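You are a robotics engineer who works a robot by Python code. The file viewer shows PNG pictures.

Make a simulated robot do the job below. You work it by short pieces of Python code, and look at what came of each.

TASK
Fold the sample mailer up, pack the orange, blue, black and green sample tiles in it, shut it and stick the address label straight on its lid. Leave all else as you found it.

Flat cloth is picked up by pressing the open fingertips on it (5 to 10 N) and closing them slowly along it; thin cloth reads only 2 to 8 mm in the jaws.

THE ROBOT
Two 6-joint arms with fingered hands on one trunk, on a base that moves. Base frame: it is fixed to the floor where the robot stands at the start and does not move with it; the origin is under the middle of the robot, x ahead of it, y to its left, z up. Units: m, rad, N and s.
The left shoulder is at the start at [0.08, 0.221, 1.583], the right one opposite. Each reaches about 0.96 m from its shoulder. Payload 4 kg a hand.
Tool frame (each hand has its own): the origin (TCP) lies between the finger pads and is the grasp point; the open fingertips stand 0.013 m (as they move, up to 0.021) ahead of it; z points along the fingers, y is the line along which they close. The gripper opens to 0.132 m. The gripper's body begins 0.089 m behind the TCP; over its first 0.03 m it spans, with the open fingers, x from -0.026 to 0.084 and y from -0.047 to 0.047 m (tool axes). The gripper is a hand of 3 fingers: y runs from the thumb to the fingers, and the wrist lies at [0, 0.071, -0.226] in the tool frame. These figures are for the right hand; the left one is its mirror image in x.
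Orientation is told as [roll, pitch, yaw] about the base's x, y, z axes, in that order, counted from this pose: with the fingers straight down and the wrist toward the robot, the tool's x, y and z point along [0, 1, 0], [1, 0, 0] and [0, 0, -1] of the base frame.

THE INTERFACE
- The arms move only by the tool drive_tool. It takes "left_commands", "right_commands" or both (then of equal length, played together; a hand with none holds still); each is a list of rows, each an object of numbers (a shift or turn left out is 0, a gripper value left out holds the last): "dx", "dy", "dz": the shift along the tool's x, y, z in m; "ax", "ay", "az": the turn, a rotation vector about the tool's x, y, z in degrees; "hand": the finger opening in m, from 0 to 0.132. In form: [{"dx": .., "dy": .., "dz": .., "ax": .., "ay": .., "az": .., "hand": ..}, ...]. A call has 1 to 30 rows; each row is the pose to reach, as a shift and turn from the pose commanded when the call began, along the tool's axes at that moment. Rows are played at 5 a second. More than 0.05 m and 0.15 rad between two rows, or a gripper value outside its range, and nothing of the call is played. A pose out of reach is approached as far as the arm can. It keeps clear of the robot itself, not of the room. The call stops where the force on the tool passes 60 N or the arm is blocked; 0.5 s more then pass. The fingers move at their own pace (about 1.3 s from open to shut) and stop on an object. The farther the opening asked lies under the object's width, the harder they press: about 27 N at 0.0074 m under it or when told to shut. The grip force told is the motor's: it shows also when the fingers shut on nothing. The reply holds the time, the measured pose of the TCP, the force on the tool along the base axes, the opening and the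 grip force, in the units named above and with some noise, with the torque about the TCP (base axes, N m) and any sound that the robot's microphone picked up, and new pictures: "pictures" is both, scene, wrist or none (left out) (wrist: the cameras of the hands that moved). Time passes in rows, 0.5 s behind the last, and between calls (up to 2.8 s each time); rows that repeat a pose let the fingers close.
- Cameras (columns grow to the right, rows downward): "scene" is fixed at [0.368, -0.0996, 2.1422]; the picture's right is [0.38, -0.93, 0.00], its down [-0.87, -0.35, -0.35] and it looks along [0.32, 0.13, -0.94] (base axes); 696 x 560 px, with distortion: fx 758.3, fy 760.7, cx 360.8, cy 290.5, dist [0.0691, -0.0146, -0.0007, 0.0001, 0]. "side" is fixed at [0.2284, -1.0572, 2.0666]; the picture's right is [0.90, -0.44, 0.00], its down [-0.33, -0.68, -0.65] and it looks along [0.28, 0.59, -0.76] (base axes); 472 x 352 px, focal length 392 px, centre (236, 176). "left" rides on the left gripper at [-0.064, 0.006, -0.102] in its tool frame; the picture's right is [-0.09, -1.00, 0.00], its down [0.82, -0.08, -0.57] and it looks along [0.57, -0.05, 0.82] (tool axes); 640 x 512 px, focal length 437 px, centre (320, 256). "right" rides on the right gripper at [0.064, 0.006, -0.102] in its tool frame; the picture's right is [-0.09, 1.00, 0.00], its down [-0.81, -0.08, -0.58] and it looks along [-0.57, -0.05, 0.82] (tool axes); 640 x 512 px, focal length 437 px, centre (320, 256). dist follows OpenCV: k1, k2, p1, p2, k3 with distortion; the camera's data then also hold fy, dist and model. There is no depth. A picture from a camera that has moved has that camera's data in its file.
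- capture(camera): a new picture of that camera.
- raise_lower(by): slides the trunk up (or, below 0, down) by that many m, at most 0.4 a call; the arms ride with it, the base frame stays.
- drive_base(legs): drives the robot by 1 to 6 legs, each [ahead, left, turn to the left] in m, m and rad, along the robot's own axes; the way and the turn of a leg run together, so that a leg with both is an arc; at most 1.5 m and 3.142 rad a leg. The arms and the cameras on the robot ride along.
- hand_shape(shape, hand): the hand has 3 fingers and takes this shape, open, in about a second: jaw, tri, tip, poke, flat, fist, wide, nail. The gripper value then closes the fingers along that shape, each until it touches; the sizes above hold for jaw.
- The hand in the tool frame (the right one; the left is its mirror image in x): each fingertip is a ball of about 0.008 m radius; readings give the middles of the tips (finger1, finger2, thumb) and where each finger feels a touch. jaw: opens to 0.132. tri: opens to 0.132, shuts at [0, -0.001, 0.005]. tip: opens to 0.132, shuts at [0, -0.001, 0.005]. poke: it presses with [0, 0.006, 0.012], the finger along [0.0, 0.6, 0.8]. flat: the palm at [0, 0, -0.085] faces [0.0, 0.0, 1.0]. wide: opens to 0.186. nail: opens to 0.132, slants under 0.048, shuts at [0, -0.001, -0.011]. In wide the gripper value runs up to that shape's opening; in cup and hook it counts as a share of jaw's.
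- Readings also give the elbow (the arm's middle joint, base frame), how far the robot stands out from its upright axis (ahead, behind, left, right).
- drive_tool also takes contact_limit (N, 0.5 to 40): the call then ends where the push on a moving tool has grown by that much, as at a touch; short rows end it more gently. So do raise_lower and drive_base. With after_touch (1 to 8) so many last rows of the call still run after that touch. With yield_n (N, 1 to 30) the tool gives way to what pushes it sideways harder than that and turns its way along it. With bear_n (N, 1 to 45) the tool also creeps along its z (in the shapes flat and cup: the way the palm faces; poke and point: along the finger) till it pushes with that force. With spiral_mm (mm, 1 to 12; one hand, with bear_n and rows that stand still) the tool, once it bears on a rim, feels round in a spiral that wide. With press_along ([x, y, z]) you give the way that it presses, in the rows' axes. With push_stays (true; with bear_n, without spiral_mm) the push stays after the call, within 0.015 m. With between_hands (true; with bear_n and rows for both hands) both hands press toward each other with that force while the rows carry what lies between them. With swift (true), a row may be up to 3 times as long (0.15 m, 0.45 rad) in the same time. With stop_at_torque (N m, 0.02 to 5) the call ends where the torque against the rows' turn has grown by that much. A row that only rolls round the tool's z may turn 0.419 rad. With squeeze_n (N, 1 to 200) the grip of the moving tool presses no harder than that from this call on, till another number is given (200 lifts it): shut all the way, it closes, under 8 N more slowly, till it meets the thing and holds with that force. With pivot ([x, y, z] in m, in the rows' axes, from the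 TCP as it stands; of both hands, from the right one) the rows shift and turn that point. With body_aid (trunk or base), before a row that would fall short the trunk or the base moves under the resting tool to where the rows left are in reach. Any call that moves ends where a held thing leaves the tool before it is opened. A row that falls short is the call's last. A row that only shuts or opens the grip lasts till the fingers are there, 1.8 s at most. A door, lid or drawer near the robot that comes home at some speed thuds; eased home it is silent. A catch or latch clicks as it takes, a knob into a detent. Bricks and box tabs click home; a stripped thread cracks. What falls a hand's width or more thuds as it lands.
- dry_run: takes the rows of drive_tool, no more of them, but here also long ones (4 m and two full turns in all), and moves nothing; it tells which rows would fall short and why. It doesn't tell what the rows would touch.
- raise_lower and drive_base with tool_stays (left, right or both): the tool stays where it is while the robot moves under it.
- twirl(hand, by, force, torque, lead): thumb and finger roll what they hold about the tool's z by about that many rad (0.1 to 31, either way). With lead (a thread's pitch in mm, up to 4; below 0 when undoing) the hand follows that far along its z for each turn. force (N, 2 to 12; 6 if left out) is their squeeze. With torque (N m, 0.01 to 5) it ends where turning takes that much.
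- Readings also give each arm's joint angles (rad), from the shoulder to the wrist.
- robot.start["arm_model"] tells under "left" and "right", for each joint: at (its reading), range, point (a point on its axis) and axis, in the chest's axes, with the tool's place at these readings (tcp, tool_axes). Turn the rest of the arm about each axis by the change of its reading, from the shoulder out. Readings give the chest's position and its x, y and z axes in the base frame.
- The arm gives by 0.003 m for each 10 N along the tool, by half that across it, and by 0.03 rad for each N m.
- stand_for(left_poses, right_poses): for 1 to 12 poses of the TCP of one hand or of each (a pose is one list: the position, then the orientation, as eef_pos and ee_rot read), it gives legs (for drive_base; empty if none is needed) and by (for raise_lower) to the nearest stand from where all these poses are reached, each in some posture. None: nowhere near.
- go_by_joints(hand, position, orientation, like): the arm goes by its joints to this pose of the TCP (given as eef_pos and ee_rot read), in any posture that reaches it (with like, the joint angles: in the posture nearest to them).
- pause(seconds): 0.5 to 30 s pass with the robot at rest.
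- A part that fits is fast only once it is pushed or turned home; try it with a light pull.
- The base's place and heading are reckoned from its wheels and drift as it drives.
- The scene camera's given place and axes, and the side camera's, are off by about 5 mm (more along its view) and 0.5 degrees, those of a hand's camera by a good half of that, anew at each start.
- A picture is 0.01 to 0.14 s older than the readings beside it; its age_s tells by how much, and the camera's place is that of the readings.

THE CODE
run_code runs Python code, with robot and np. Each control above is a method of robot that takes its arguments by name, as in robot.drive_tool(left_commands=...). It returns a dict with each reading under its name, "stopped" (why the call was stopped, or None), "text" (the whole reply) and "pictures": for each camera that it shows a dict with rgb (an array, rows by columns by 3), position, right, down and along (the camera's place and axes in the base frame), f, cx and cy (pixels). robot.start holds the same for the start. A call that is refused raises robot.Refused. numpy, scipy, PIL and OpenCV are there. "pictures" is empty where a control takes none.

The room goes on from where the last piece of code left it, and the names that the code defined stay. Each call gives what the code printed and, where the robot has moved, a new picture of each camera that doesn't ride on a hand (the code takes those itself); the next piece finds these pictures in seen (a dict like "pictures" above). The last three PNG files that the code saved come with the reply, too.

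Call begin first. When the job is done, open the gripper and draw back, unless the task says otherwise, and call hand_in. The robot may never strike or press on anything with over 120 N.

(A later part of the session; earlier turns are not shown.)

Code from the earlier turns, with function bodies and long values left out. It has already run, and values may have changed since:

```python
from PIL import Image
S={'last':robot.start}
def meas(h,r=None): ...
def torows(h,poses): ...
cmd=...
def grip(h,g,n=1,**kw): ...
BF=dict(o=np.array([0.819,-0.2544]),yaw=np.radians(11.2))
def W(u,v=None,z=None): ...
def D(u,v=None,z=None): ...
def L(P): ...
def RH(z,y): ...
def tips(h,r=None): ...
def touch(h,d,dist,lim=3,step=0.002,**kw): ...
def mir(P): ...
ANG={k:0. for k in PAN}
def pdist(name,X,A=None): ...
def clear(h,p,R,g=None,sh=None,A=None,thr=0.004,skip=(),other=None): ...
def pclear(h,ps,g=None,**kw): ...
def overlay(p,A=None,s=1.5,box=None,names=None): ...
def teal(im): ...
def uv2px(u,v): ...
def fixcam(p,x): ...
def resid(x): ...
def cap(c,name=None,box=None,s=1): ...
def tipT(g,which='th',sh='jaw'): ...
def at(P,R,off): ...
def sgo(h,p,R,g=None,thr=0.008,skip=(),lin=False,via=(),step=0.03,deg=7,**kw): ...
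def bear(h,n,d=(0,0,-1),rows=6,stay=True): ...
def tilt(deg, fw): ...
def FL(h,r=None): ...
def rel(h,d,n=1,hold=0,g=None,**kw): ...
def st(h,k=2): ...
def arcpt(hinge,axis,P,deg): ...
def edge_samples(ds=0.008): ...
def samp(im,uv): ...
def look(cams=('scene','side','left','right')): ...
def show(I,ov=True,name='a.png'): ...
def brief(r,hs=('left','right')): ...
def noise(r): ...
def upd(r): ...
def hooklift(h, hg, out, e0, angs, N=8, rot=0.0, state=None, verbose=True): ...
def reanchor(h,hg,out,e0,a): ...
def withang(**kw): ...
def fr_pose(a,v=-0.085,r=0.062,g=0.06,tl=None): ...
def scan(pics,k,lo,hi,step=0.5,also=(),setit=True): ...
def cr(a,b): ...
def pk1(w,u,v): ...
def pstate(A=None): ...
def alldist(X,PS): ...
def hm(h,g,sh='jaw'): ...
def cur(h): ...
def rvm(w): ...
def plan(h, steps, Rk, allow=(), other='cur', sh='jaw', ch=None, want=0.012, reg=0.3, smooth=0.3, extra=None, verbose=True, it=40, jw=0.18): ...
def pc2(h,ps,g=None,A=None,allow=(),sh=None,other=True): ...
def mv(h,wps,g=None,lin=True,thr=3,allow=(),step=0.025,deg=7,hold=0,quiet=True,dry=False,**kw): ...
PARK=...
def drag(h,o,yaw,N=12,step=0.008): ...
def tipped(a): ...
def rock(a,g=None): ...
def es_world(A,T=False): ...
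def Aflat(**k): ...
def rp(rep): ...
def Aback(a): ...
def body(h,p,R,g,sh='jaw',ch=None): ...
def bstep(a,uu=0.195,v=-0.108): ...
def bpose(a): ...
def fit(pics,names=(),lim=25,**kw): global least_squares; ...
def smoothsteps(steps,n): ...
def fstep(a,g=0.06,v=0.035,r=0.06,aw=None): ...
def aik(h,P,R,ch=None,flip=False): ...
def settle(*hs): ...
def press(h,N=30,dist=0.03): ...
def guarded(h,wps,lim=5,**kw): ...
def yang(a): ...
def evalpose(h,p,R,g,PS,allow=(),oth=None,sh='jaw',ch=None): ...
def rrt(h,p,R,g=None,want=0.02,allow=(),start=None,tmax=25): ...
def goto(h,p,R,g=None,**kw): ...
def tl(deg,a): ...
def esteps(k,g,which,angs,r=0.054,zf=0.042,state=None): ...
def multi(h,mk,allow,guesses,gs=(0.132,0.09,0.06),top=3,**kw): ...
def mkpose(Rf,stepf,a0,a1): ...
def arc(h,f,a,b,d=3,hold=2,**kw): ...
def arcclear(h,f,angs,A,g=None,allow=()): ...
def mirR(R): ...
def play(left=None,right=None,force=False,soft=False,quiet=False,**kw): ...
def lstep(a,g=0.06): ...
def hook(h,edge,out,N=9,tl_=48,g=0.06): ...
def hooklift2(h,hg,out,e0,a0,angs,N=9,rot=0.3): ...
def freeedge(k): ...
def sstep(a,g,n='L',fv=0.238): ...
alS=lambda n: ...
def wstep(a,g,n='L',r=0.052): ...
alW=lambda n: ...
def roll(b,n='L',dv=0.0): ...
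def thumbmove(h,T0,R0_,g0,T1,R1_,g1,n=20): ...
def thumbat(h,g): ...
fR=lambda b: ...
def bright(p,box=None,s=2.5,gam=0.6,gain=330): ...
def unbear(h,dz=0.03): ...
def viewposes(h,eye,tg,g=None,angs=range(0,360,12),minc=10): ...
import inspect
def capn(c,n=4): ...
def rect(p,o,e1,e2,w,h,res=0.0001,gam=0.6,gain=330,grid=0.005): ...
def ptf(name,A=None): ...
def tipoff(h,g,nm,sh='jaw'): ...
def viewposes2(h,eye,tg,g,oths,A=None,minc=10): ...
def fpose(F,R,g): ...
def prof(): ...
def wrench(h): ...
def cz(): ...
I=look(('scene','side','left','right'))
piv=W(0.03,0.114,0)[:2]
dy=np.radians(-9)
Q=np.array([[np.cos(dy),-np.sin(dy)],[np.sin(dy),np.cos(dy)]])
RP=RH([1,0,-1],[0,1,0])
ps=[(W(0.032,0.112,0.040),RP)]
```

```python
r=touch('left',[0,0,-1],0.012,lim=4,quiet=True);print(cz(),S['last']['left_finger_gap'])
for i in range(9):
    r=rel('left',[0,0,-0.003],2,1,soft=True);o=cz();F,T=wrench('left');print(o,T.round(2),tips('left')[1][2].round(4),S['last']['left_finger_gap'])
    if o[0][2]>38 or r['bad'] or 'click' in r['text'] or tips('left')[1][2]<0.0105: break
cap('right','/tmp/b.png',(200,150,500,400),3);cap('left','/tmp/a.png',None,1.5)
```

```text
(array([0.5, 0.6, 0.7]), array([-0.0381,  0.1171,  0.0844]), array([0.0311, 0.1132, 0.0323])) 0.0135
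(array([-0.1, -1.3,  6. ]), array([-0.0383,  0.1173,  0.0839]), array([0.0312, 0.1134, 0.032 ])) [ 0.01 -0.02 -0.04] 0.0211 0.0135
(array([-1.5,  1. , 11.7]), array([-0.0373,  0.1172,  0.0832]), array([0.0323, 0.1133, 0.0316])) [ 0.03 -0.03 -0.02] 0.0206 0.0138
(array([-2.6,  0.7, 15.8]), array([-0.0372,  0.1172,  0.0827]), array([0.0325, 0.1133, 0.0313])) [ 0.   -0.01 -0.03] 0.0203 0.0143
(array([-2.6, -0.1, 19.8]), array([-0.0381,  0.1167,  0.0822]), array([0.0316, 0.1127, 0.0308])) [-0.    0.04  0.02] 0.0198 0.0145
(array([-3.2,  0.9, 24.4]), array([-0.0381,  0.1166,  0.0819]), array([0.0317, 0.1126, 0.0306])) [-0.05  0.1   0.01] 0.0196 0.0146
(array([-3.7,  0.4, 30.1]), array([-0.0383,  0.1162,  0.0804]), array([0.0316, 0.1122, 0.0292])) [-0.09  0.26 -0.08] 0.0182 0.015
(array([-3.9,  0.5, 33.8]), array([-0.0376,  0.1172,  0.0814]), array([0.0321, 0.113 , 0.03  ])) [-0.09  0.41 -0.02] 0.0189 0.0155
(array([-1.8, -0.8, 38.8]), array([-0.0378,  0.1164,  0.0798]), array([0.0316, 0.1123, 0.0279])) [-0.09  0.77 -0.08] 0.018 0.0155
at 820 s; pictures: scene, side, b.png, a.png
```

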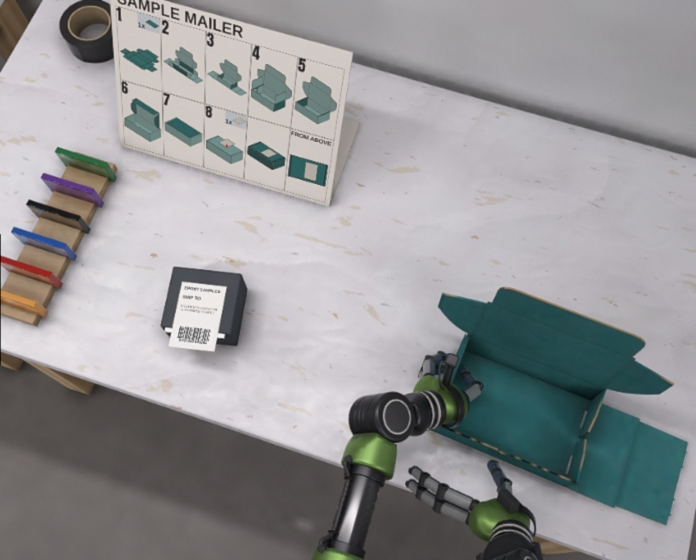

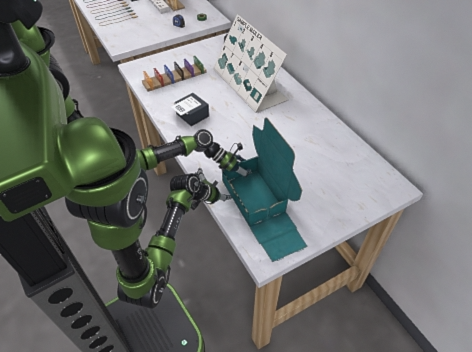

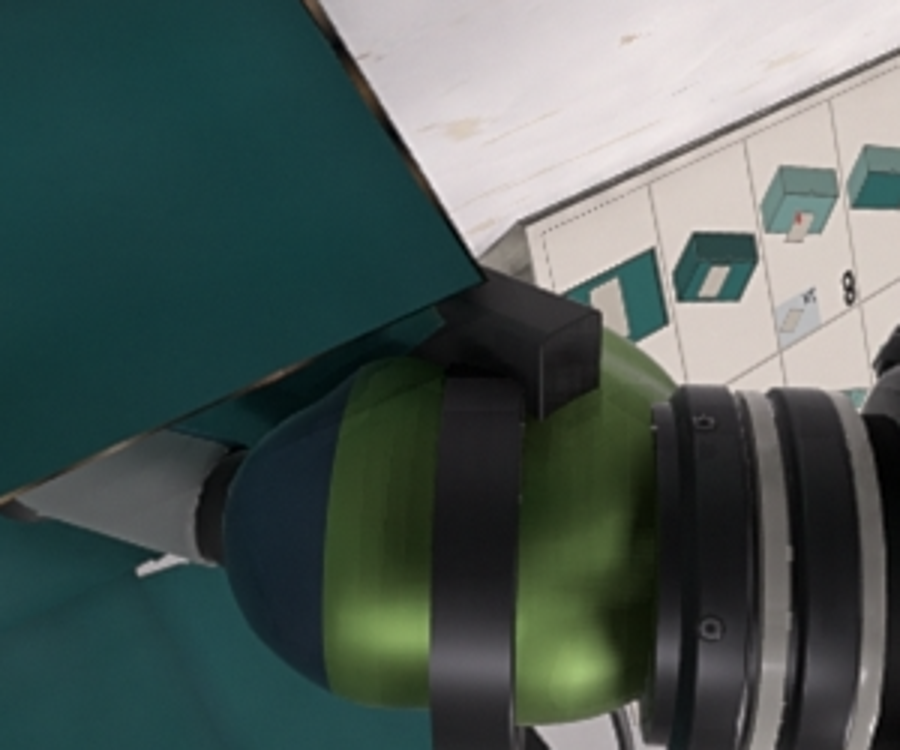

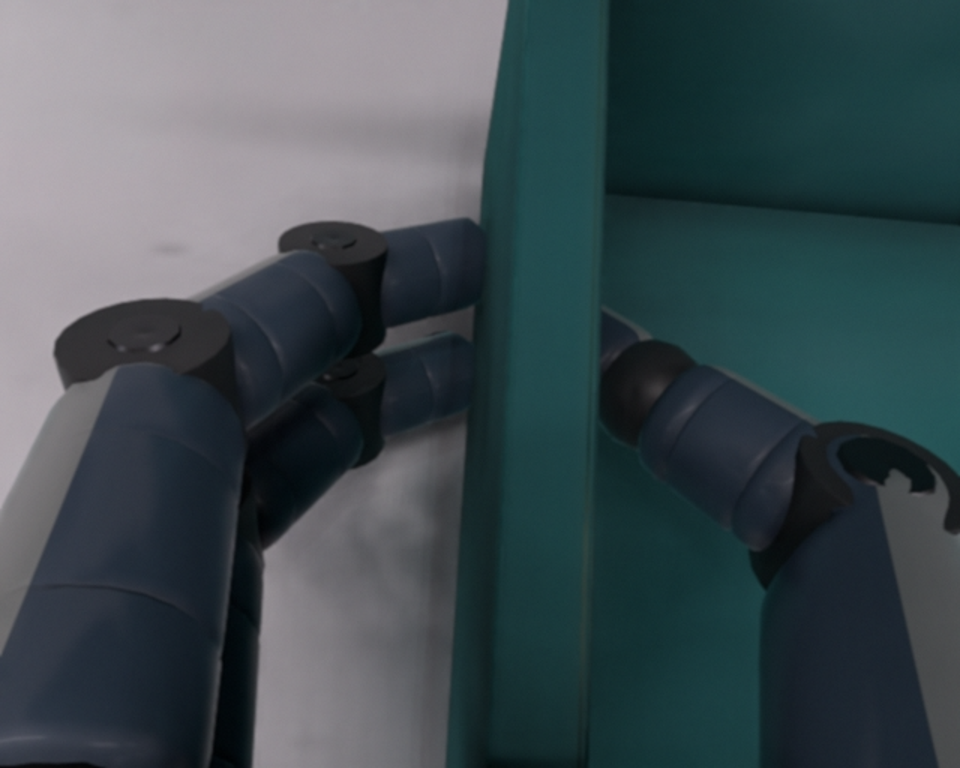

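```python
rel('left',[0,0,0.003],2,1)
r=grip('left',0.015,3,soft=True);F,T=wrench('left');print(cz(),T.round(2),tips('left')[1][2].round(4),S['last']['left_finger_gap'])
r=grip('left',0.0,3,soft=True);F,T=wrench('left');print(cz(),T.round(2),tips('left')[1][2].round(4),S['last']['left_finger_gap']);st('left')
cap('right','/tmp/b.png',(200,150,500,400),3);cap('left','/tmp/a.png',None,1.5)
```

```text
left L [0.0341 0.1135 0.0299] F [-0.3  0.1  1. ] gap 0.0156 g 0.1 q [-0.05  0.14  1.35  0.95 -1.04  0.84]
(array([-0.3,  0.3,  1.2]), array([-0.0348,  0.1179,  0.0821]), array([0.0341, 0.1137, 0.0296])) [-0.04  0.05 -0.04] 0.0178 0.011
  left L [0.0339 0.1139 0.0286] F [ 0.   0.4 -0. ] gap 0.0093 g 27.2 q [-0.05  0.14  1.34  0.95 -1.04  0.84]
(array([0.1, 0. , 0.4]), array([-0.035 ,  0.1181,  0.0811]), array([0.0339, 0.1139, 0.0286])) [-0.    0.07  0.03] 0.0172 0.0094
  tip [0.0346 0.1004 0.0275] F [0.1 0.  0.4] touch [[0.0454, 0.1151, 0.0349], [0.0289, 0.1162, 0.0166], [0.0346, 0.1066, 0.0274]]  []
at 827 s; pictures: scene, side, b.png, a.png
```

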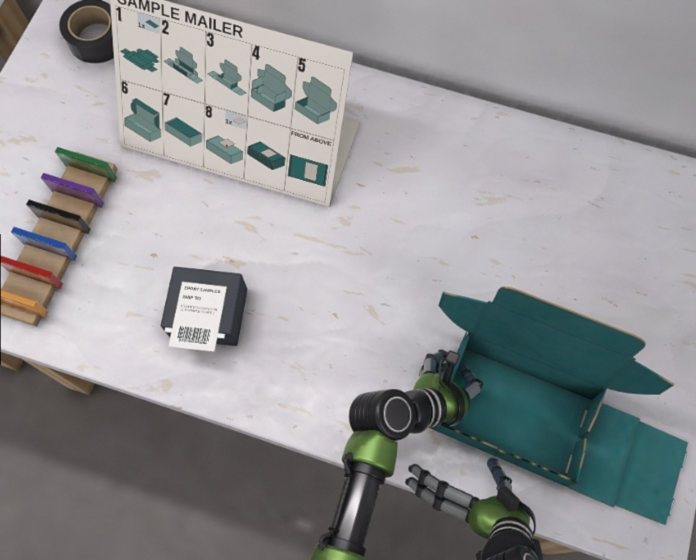

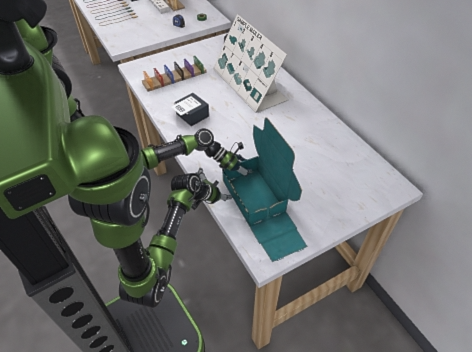

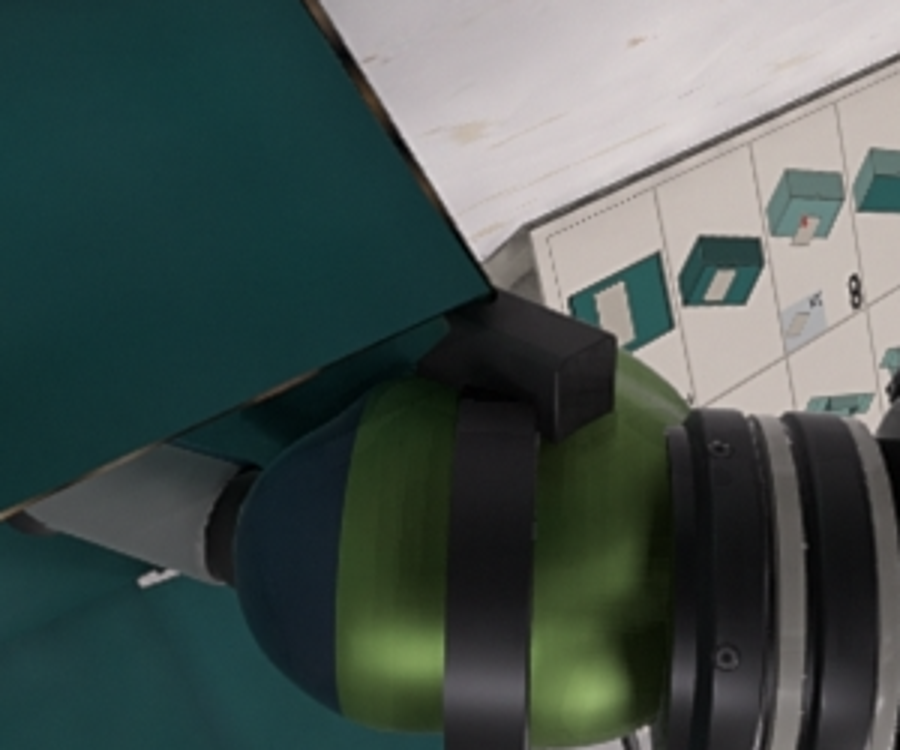

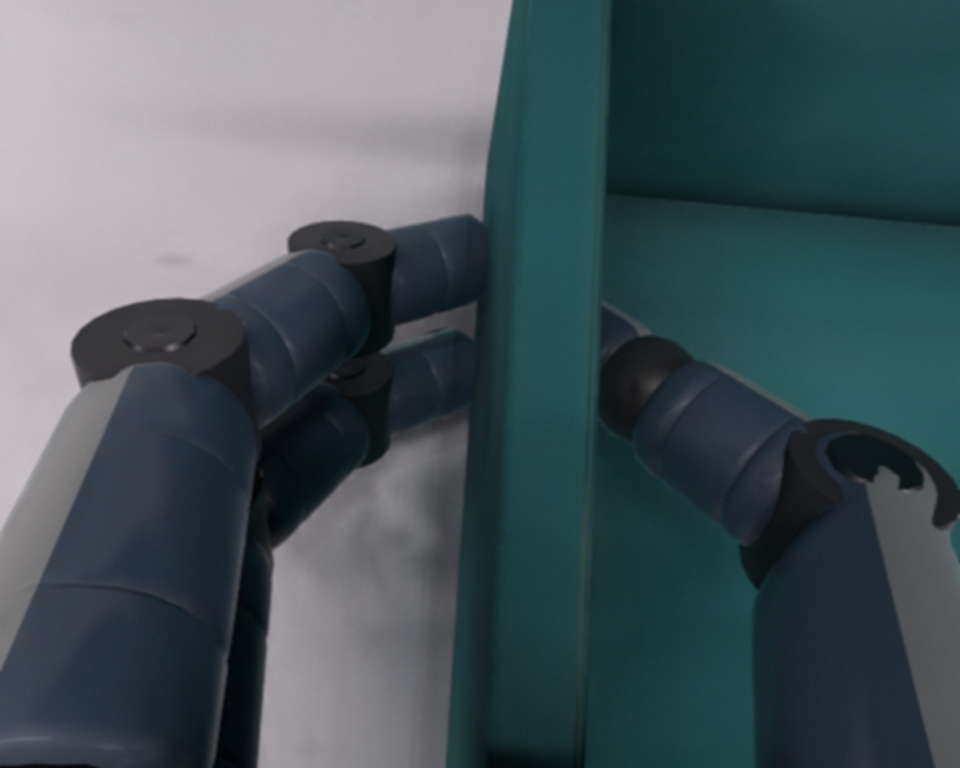

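```python
print(r['text'])
r=grip('left',0.03,3,soft=True);st('left')
rel('left',[0,0,0.012],2,1);st('left')
cap('left','/tmp/a.png',None,1.5);Image.fromarray(rect(capn('right'),(-0.073,0.135,0.095),(0,-1,0),(0,0,-1),0.04,0.03,0.00005)).save('/tmp/b.png')
```

```text
time_s: 825.2
left_eef_pos: [0.7315, -0.1261, 0.8886]
left_ee_rot: [-0.781, 0.004, 1.567]
left_force: [-0.4, 0.4, -0.6]
left_mean force: [0.03, 0.39, -0.05]
left_torque: [0.02, 0.08, 0.03]
left_finger_gap: 0.0093
left_grip_force: 27.2
left_shape: jaw
left_fingertips: [[-0.012, 0.0072, 0.004], [0.0117, 0.0072, 0.0044], [0.0003, -0.0135, 0.0013]]
left_touch: [[-0.0121, 0.0019, 0.0034], [0.0123, 0.0021, 0.0044], [0.0003, -0.0073, 0.0024]]
left_joint angles: [-0.051, 0.143, 0.0, 1.344, 0.951, -1.042, 0.841]
left_elbow: [0.2359, -0.0938, 1.1158]
right_eef_pos: [0.5585, -0.1878, 0.9398]
right_ee_rot: [-0.803, -0.459, 2.176]
right_force: [-0.7, -0.2, 0.0]
right_mean force: [-0.08, 0.06, 0.02]
right_torque: [0.0, 0.01, -0.02]
right_finger_gap: 0.1314
right_grip_force: 0.1
right_shape: jaw
right_fingertips: [[0.0126, 0.0741, 0.0044], [-0.012, 0.0742, 0.005], [0.0003, -0.075, 0.0043]]
right_joint angles: [-0.717, -0.14, 0.0, 1.836, -0.532, -1.223, -0.775]
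right_elbow: [0.2063, -0.5517, 1.1048]
left joints allow a turn about the tool's z of: [2.967, -0.698]
trunk travel left (down, up): [-0.735, 0.105]
robot x, y, heading: [0.1002, -0.3362, 0.162]
stands out: [0.68, 0.29, 0.296, 0.322]
chest position: [0.1049, -0.3338, 1.4821]
chest axes: [[0.9867, 0.1624, -0.0018], [-0.1624, 0.9867, -0.0003], [0.0018, 0.0006, 1.0]]
  left L [0.0338 0.1138 0.0289] F [0.2 0.2 0.7] gap 0.0302 g 0.1 q [-0.05  0.14  1.34  0.95 -1.04  0.84]
  tip [0.0365 0.0903 0.0259] F [0.2 0.2 0.7] touch [None, None, None]  []
  tip [0.0345 0.09   0.0228] F [0.3 0.1 8.8] touch [None, None, None]  []
at 829 s; pictures: scene, side, a.png, b.png
```

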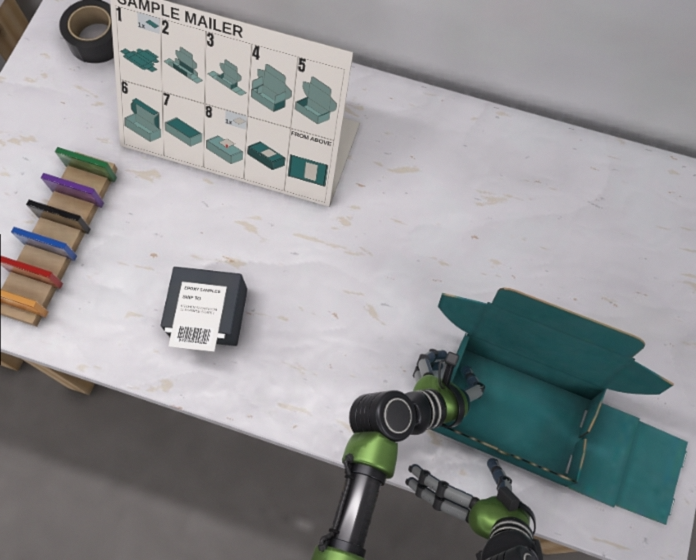

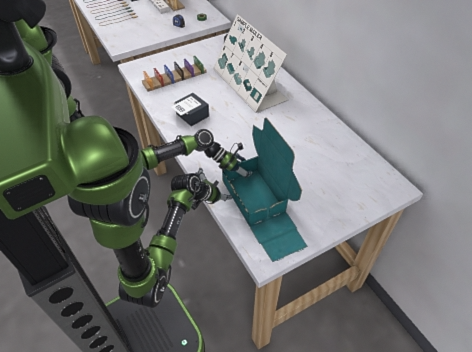

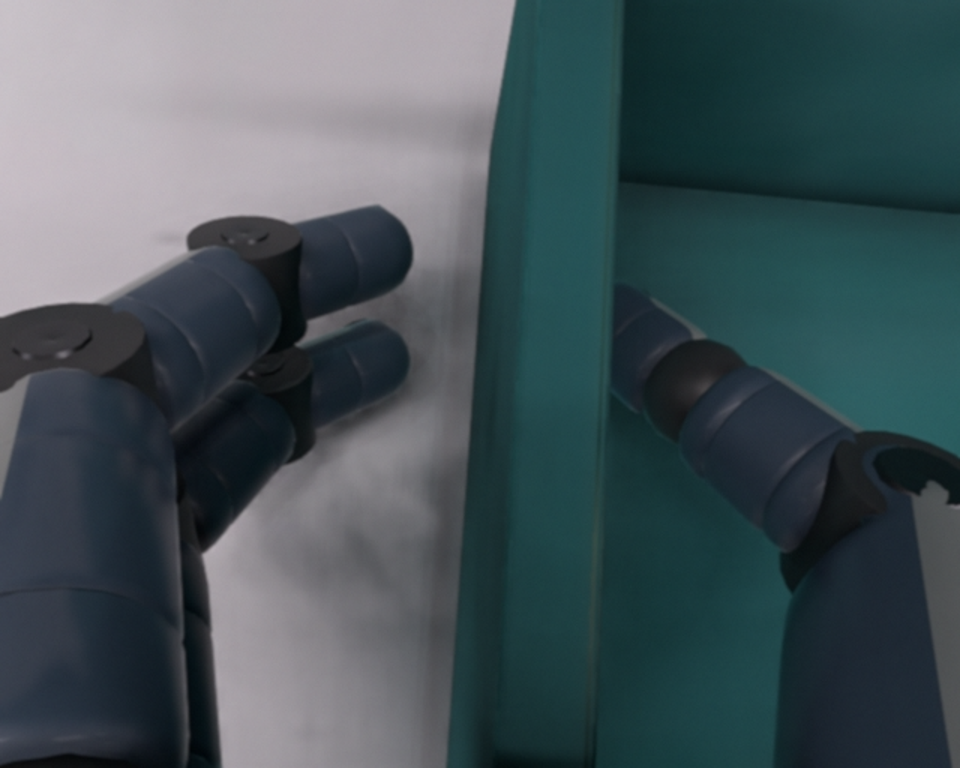

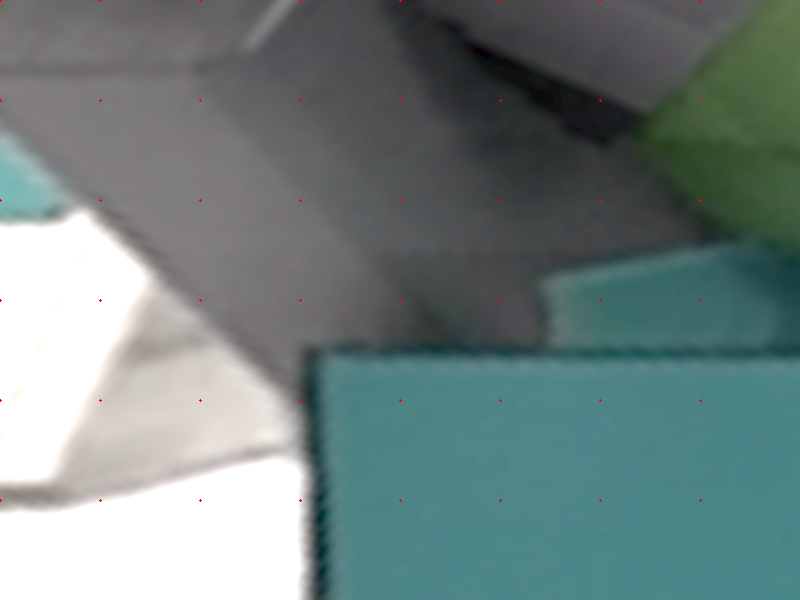

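```python
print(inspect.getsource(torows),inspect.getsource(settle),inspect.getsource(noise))
settle('left');rel('left',[0,0,0.02],2,1);settle('left');st('left')
grip('left',0.07,2,quiet=True)
mv('left',[(cmd['left'][0]+D([-0.01,-0.03,0.03]),cmd['left'][1])],allow=[(('sideL','inL','topL','efL','ebL'),None,0.01)],thr=-50,dry=True)
rel('left',[0,0,0.06],3,1);rel('left',[0,-0.05,0],2,1);settle('left')
ANG.update(bL=180,shL=0.47)
I=look(('scene','side','left','right'));fit(list(I.values()),['back','sideR','front'])
Image.fromarray(bright(I['left'],None,1.8)).save('/tmp/a.png');Image.fromarray(rect(capn('right'),(-0.073,0.135,0.095),(0,-1,0),(0,0,-1),0.04,0.03,0.00005)).save('/tmp/b.png')
```

```text
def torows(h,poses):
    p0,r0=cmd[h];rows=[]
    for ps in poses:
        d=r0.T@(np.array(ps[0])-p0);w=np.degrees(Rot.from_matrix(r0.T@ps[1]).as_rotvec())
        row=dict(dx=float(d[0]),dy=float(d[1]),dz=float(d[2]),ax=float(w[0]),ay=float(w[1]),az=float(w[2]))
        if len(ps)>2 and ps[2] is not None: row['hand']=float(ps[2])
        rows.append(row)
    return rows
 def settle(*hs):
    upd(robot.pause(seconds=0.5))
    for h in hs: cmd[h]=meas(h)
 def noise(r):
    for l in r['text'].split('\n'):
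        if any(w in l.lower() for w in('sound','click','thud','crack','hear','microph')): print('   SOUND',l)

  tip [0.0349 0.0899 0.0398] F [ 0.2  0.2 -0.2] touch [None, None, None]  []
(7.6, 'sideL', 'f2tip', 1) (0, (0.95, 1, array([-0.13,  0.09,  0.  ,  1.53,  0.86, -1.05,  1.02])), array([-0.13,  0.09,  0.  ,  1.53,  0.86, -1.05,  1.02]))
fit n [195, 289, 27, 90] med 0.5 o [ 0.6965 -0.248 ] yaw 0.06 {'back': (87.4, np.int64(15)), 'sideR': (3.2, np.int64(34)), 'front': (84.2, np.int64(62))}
at 835 s; pictures: scene, side, a.png, b.png
```

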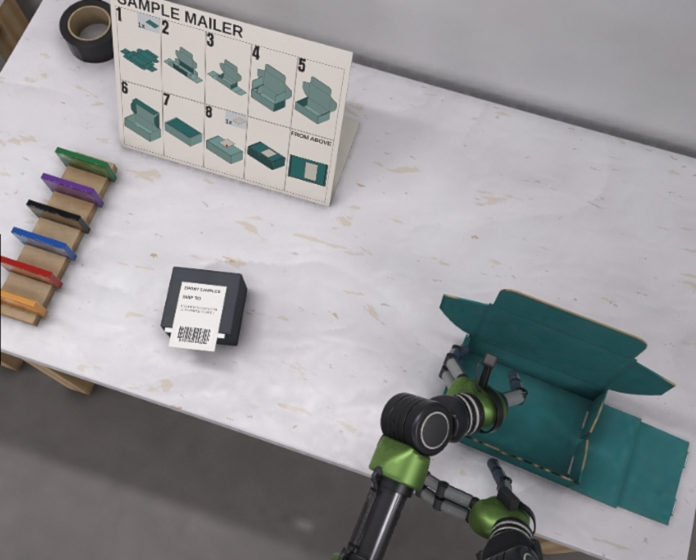

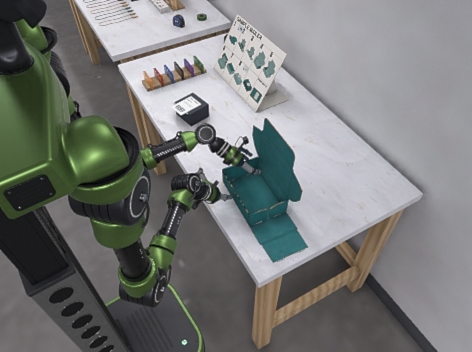

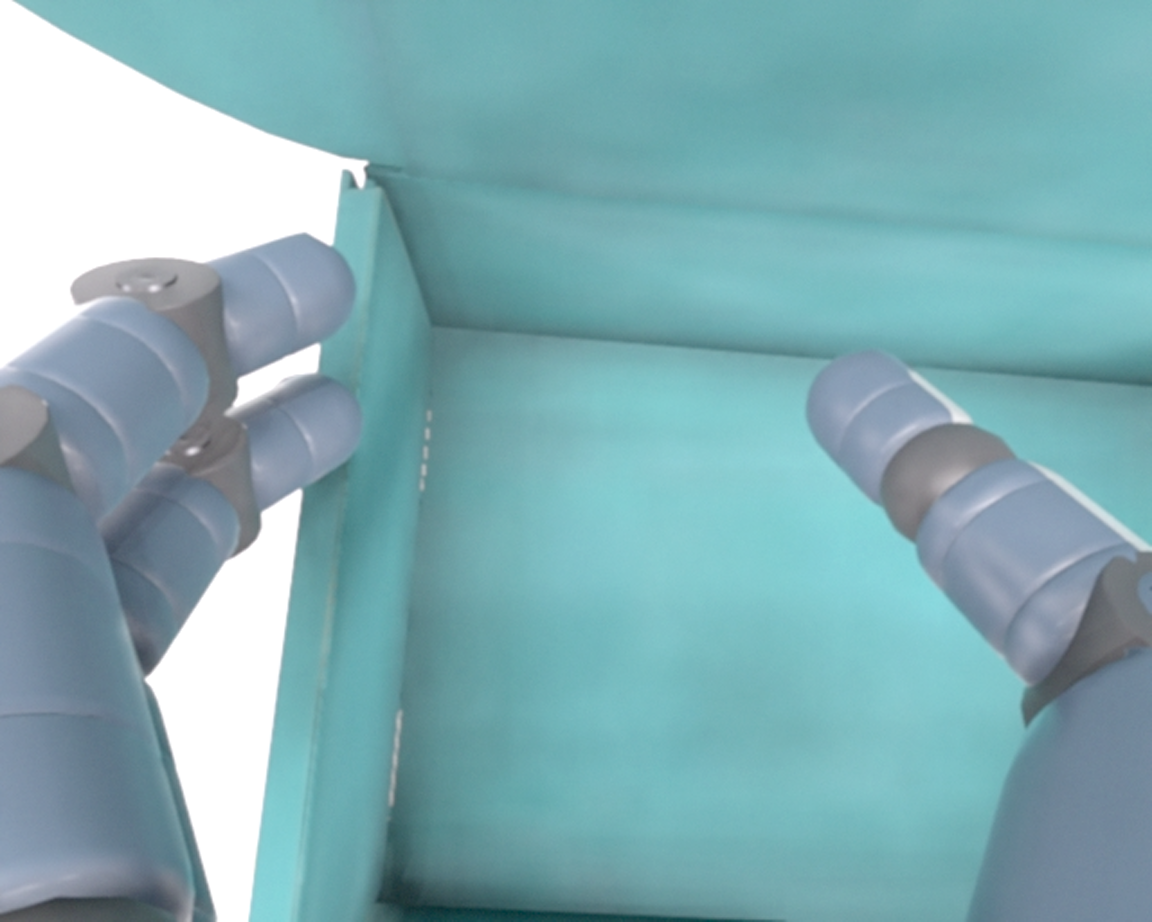

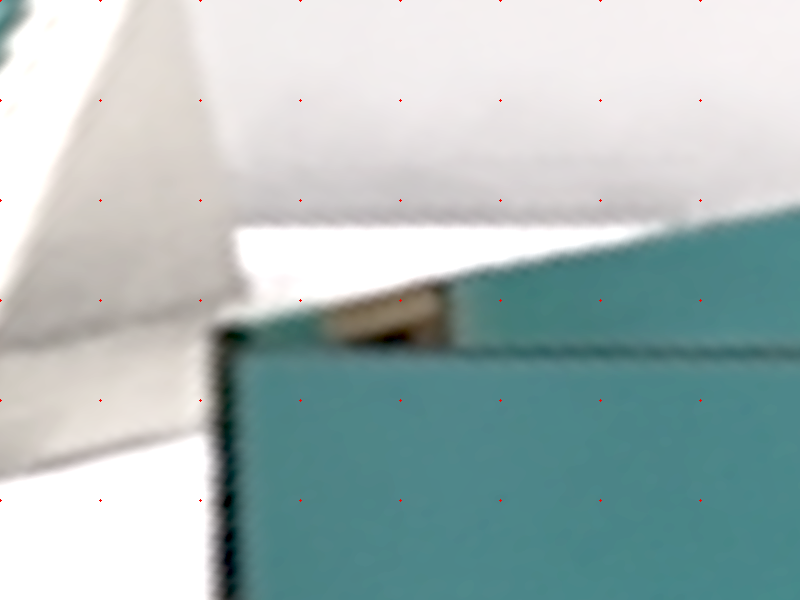

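```python
ANG.update(front=87,shL=0.42)
RV=RH([0,0,-1],[0,1,0])
print(evalpose('left',W(-0.015,0.1145,0.11),RV,0.0,pstate(),(),body('right',*cur('right'))[:2])[1:])
goto('left',W(-0.018,0.1145,0.115),RV,0.0);st('left');print(tips('left'))
r=touch('left',[0,0,-1],0.03,lim=3,quiet=True);st('left');print(tips('left'))
cap('left','/tmp/a.png',None,1.5)
```

```text
((8.4, 'wingL', 'cam'), array([-0.0907,  0.4468,  0.    ,  1.3346,  0.7134, -1.7785,  1.6544]), array([1.7768, 1.5988, 1.2783, 1.231 , 2.1489, 0.2287, 1.3476]))
  tip [-0.0169  0.1158  0.1147] F [ 0.3  0.7 -0.2] touch [None, None, None]  []
[[-0.0052  0.1141  0.1117]
 [-0.0289  0.1171  0.1115]
 [-0.0169  0.1158  0.1147]]
  tip [-0.0179  0.1154  0.0935] F [-0.3  0.4  1.8] touch [None, None, None] stopped in row 13 (left hand): the force on the tool changed by as much as was asked; the commanded pose now lies on the row's line, as far along as the tool got []
[[-0.0062  0.1137  0.0905]
 [-0.0299  0.1167  0.0903]
 [-0.0179  0.1154  0.0935]]
at 846 s; pictures: scene, side, a.png
```

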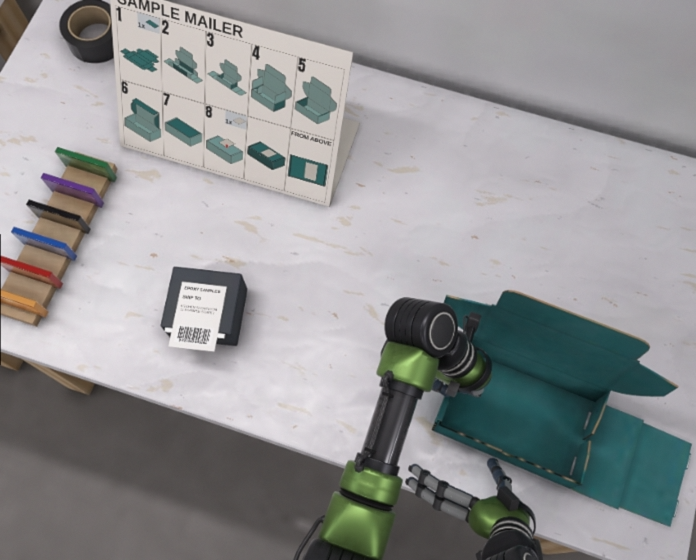

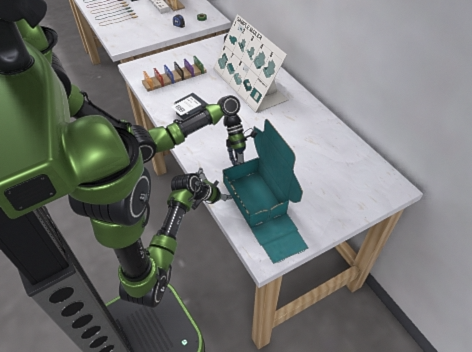

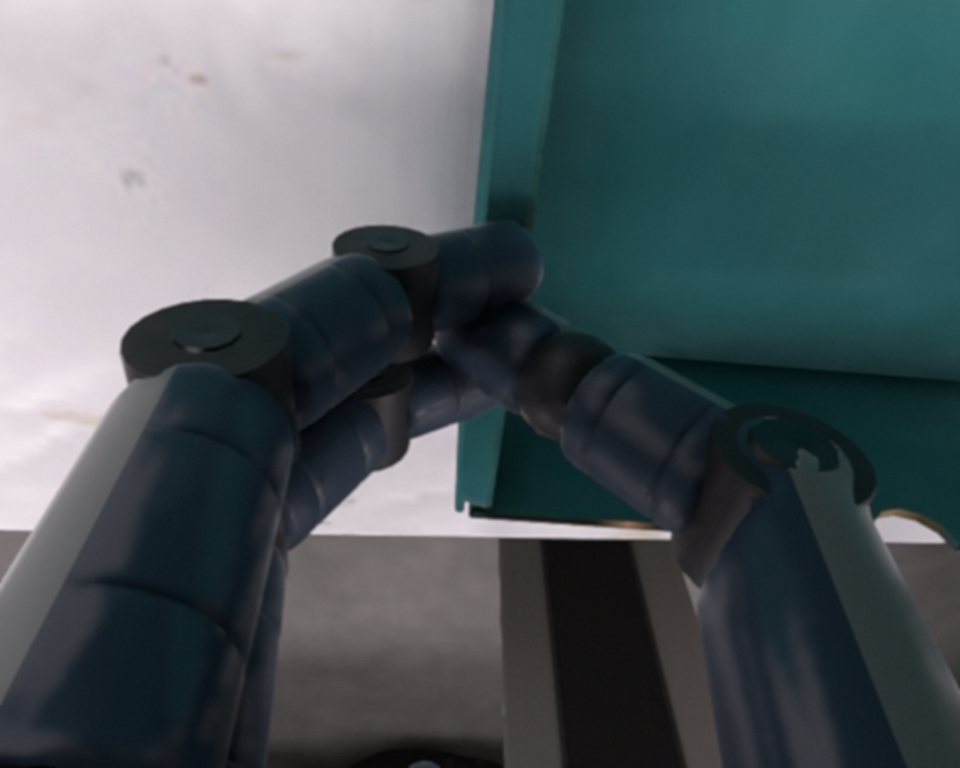

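```python
I=look(('scene','side','left','right'));fit(list(I.values()),['back','sideR'])
print(tips('left'));show(I,name='/tmp/a.png')
Image.fromarray(rect(capn('right'),(-0.073,0.135,0.095),(0,-1,0),(0,0,-1),0.04,0.03,0.00005)).save('/tmp/b.png')
```

```text
fit n [203, 299, 28, 91] med 0.5 o [ 0.6963 -0.251 ] yaw -0.05 {'back': (87.5, np.int64(10)), 'sideR': (4.0, np.int64(34))}
[[-0.0063  0.1168  0.0905]
 [-0.03    0.1197  0.0903]
 [-0.018   0.1184  0.0935]]
at 846 s; pictures: a.png, b.png
```

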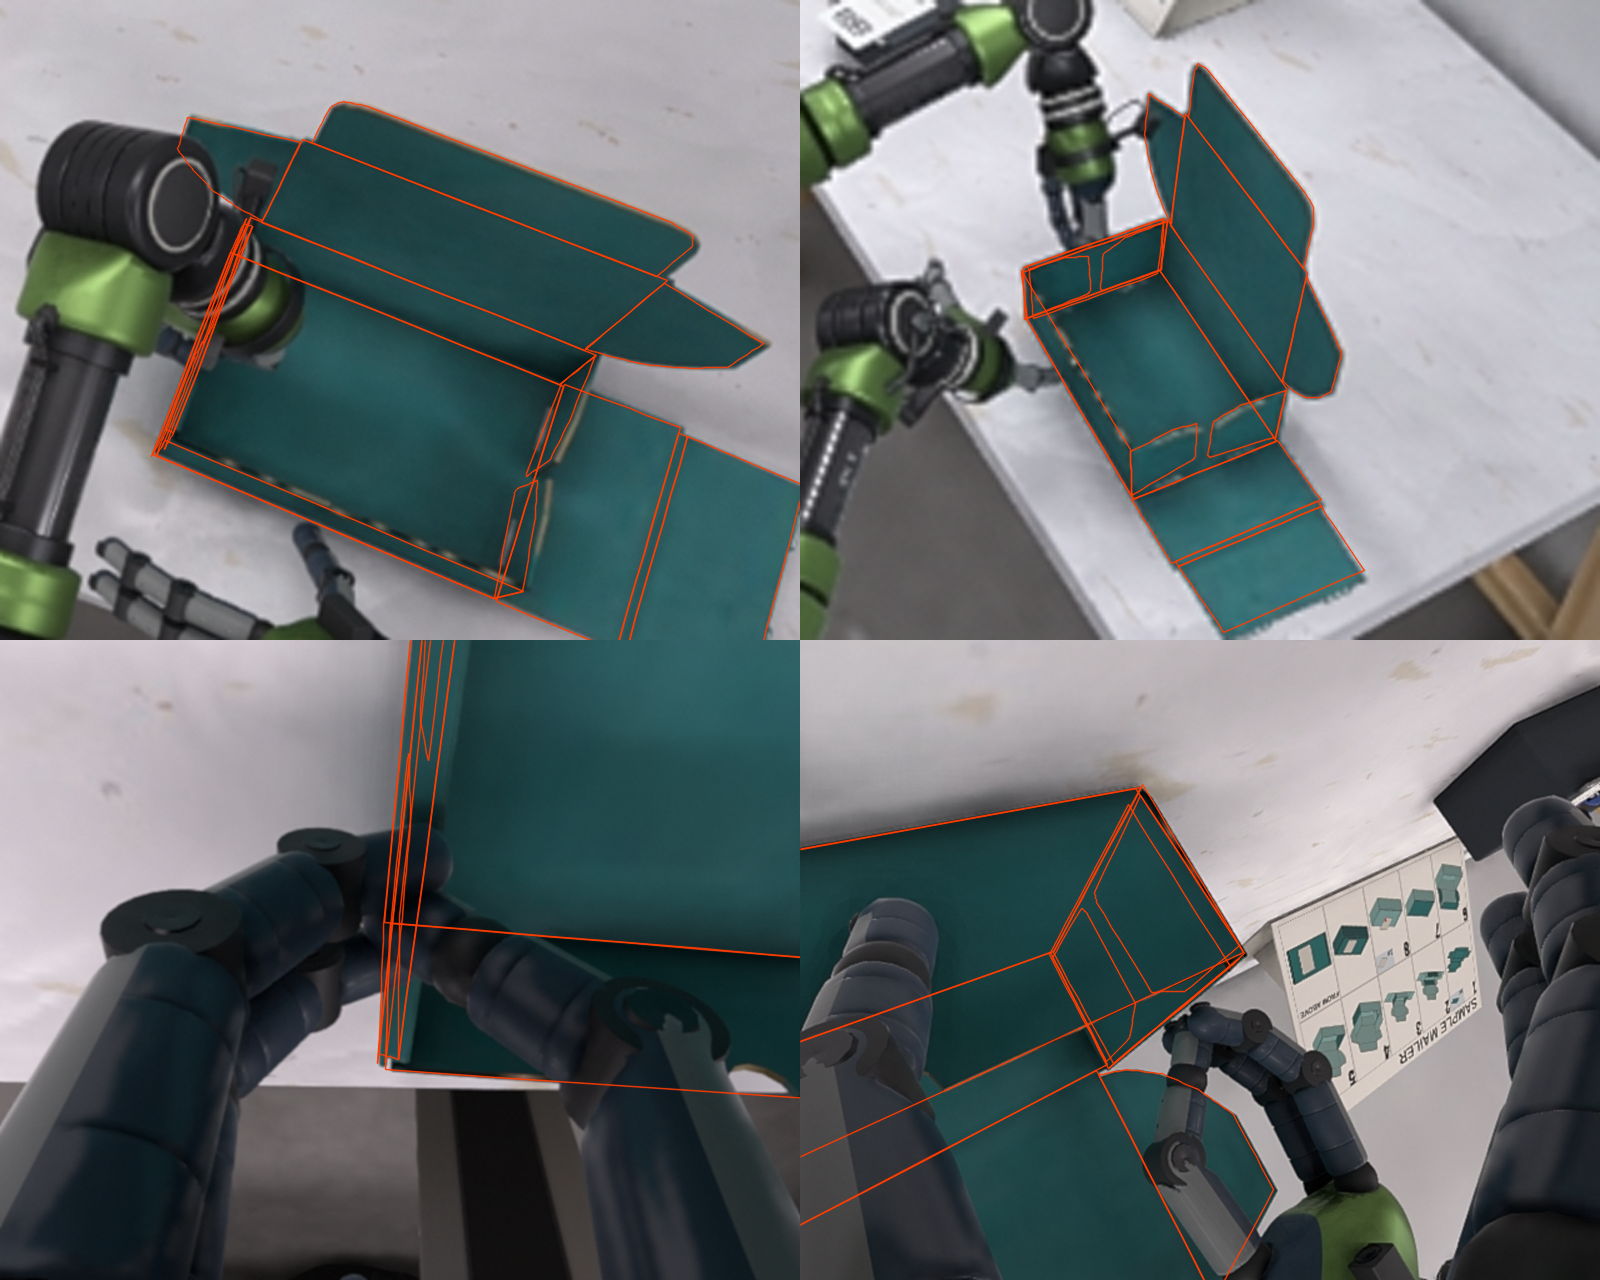

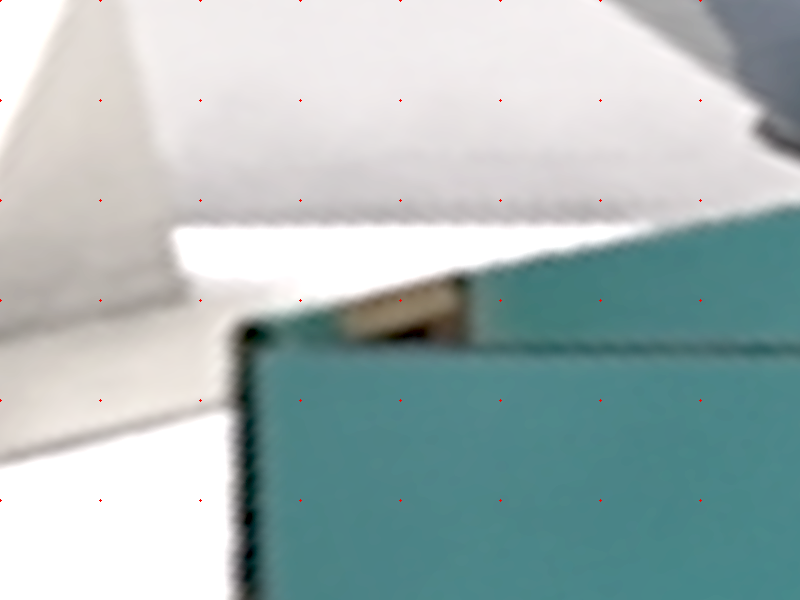

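```python
settle('left');rel('left',[0,0,0.012],2,1)
grip('left',0.006,2,quiet=True);grip('left',0.001,2,quiet=True);settle('left')
mv('left',[(W(-0.02,0.1145,0.102),RV)],allow=[(('sideL','inL','topL','efL','ebL'),None,0.05)],hold=1);print(tips('left'))
r=touch('left',[0,0,-1],0.02,lim=3,quiet=True);st('left');print(tips('left'))
ims=[prof()]
for i in range(7):
    r=rel('left',[0,0,-0.003],2,1,soft=True);F,T=wrench('left');print(F,L(meas('left')[0]).round(4),tips('left')[:,1:].round(4).tolist());ims.append(prof())
    if F[2]>38 or r['bad']: break
ims+=[ims[0]*0]*(8-len(ims))
Image.fromarray(np.vstack([np.hstack(ims[:4]),np.hstack(ims[4:8])])).save('/tmp/a.png')
```

```text
[[-0.0096  0.1137  0.1002]
 [-0.0338  0.1133  0.0997]
 [-0.0209  0.1127  0.1034]]
  tip [-0.0196  0.1121  0.0946] F [0.1 0.4 0.4] touch [None, None, None] stopped in row 7 (left hand): the force on the tool changed by as much as was asked; the commanded pose now lies on the row's line, as far along as the tool got []
[[-0.0083  0.1131  0.0914]
 [-0.0325  0.1127  0.0909]
 [-0.0196  0.1121  0.0946]]
[-0.7  0.   5.9] [-0.0203  0.1134  0.0941] [[0.1122, 0.0913], [0.1131, 0.0907], [0.1125, 0.0944]]
[-1.  -1.4 10.4] [-0.0205  0.1135  0.0932] [[0.1123, 0.0904], [0.1124, 0.0904], [0.1126, 0.0935]]
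   SOUND heard: click, click
[-3.  -0.6 15. ] [-0.0203  0.1131  0.0927] [[0.1119, 0.0899], [0.1125, 0.091], [0.1132, 0.093]]
[-3.4 -0.8 19.2] [-0.02    0.1126  0.092 ] [[0.1108, 0.0905], [0.112, 0.0903], [0.1127, 0.0923]]
[-3.9 -1.  24.2] [-0.0209  0.1126  0.0905] [[0.1107, 0.089], [0.1121, 0.0888], [0.1127, 0.0908]]
[-4.2 -1.7 26.7] [-0.0202  0.1134  0.0912] [[0.1115, 0.0897], [0.1129, 0.0895], [0.115, 0.0924]]
[-4.6 -0.8 34.4] [-0.0198  0.1113  0.0897] [[0.1094, 0.0882], [0.1108, 0.088], [0.1129, 0.0909]]
at 861 s; pictures: scene, side, a.png
```

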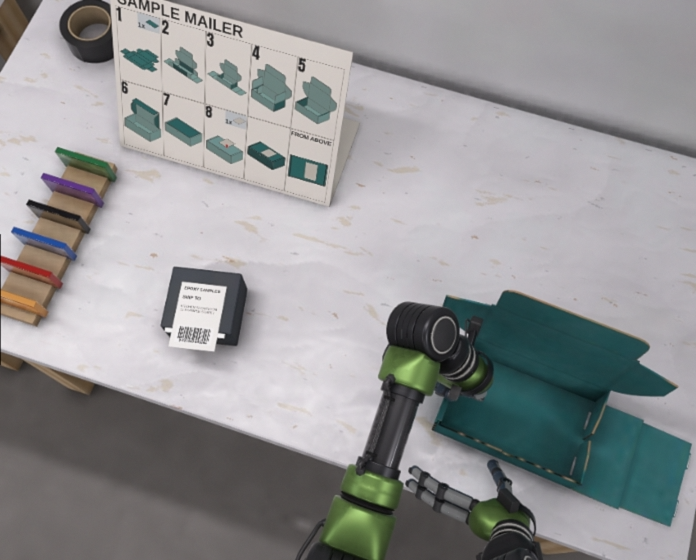

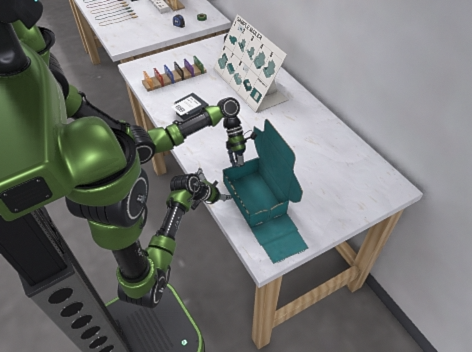

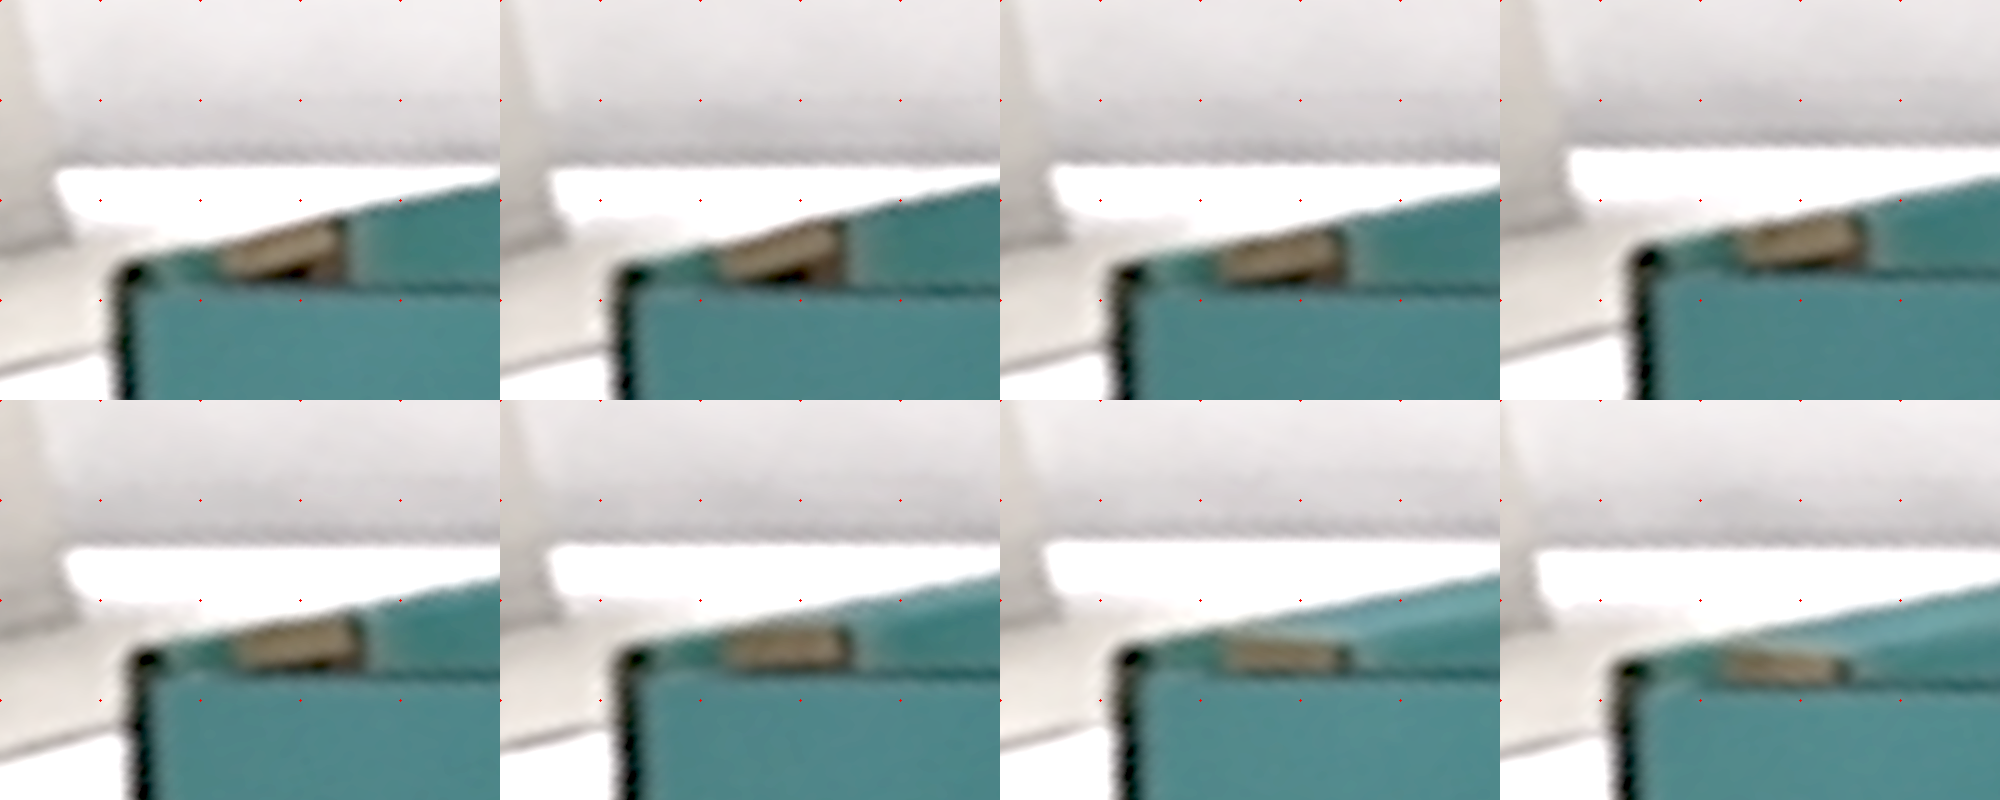

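```python
rel('left',[0,0,0.03],6,1,soft=True);settle('left');rel('left',[0,0,0.01],1,1);settle('left')
ANG.update(bL=180,shL=0.5,sideL=90)
Image.fromarray(prof()).save('/tmp/b.png')
I=look(('scene','side','left','right'));fit(list(I.values()),['back','sideR'])
print(PARK)
goto('right',*PARK['right'][:2]) if isinstance(PARK,dict) else None
```

```text
fit n [204, 318, 14, 85] med 0.49 o [ 0.6966 -0.251 ] yaw -0.24 {'back': (87.6, np.int64(11)), 'sideR': (3.7, np.int64(35))}
{'left': (array([0.68, 0.08, 1.14]), array([[-0.0995,  0.4066,  0.9082],
       [ 0.995 ,  0.0407,  0.0908],
       [-0.    ,  0.9127, -0.4087]])), 'right': (array([ 0.72, -0.62,  1.12]), array([[-0.0995,  0.4066,  0.9082],
       [ 0.995 ,  0.0407,  0.0908],
       [-0.    ,  0.9127, -0.4087]]))}
at 874 s; pictures: scene, side, b.png
```

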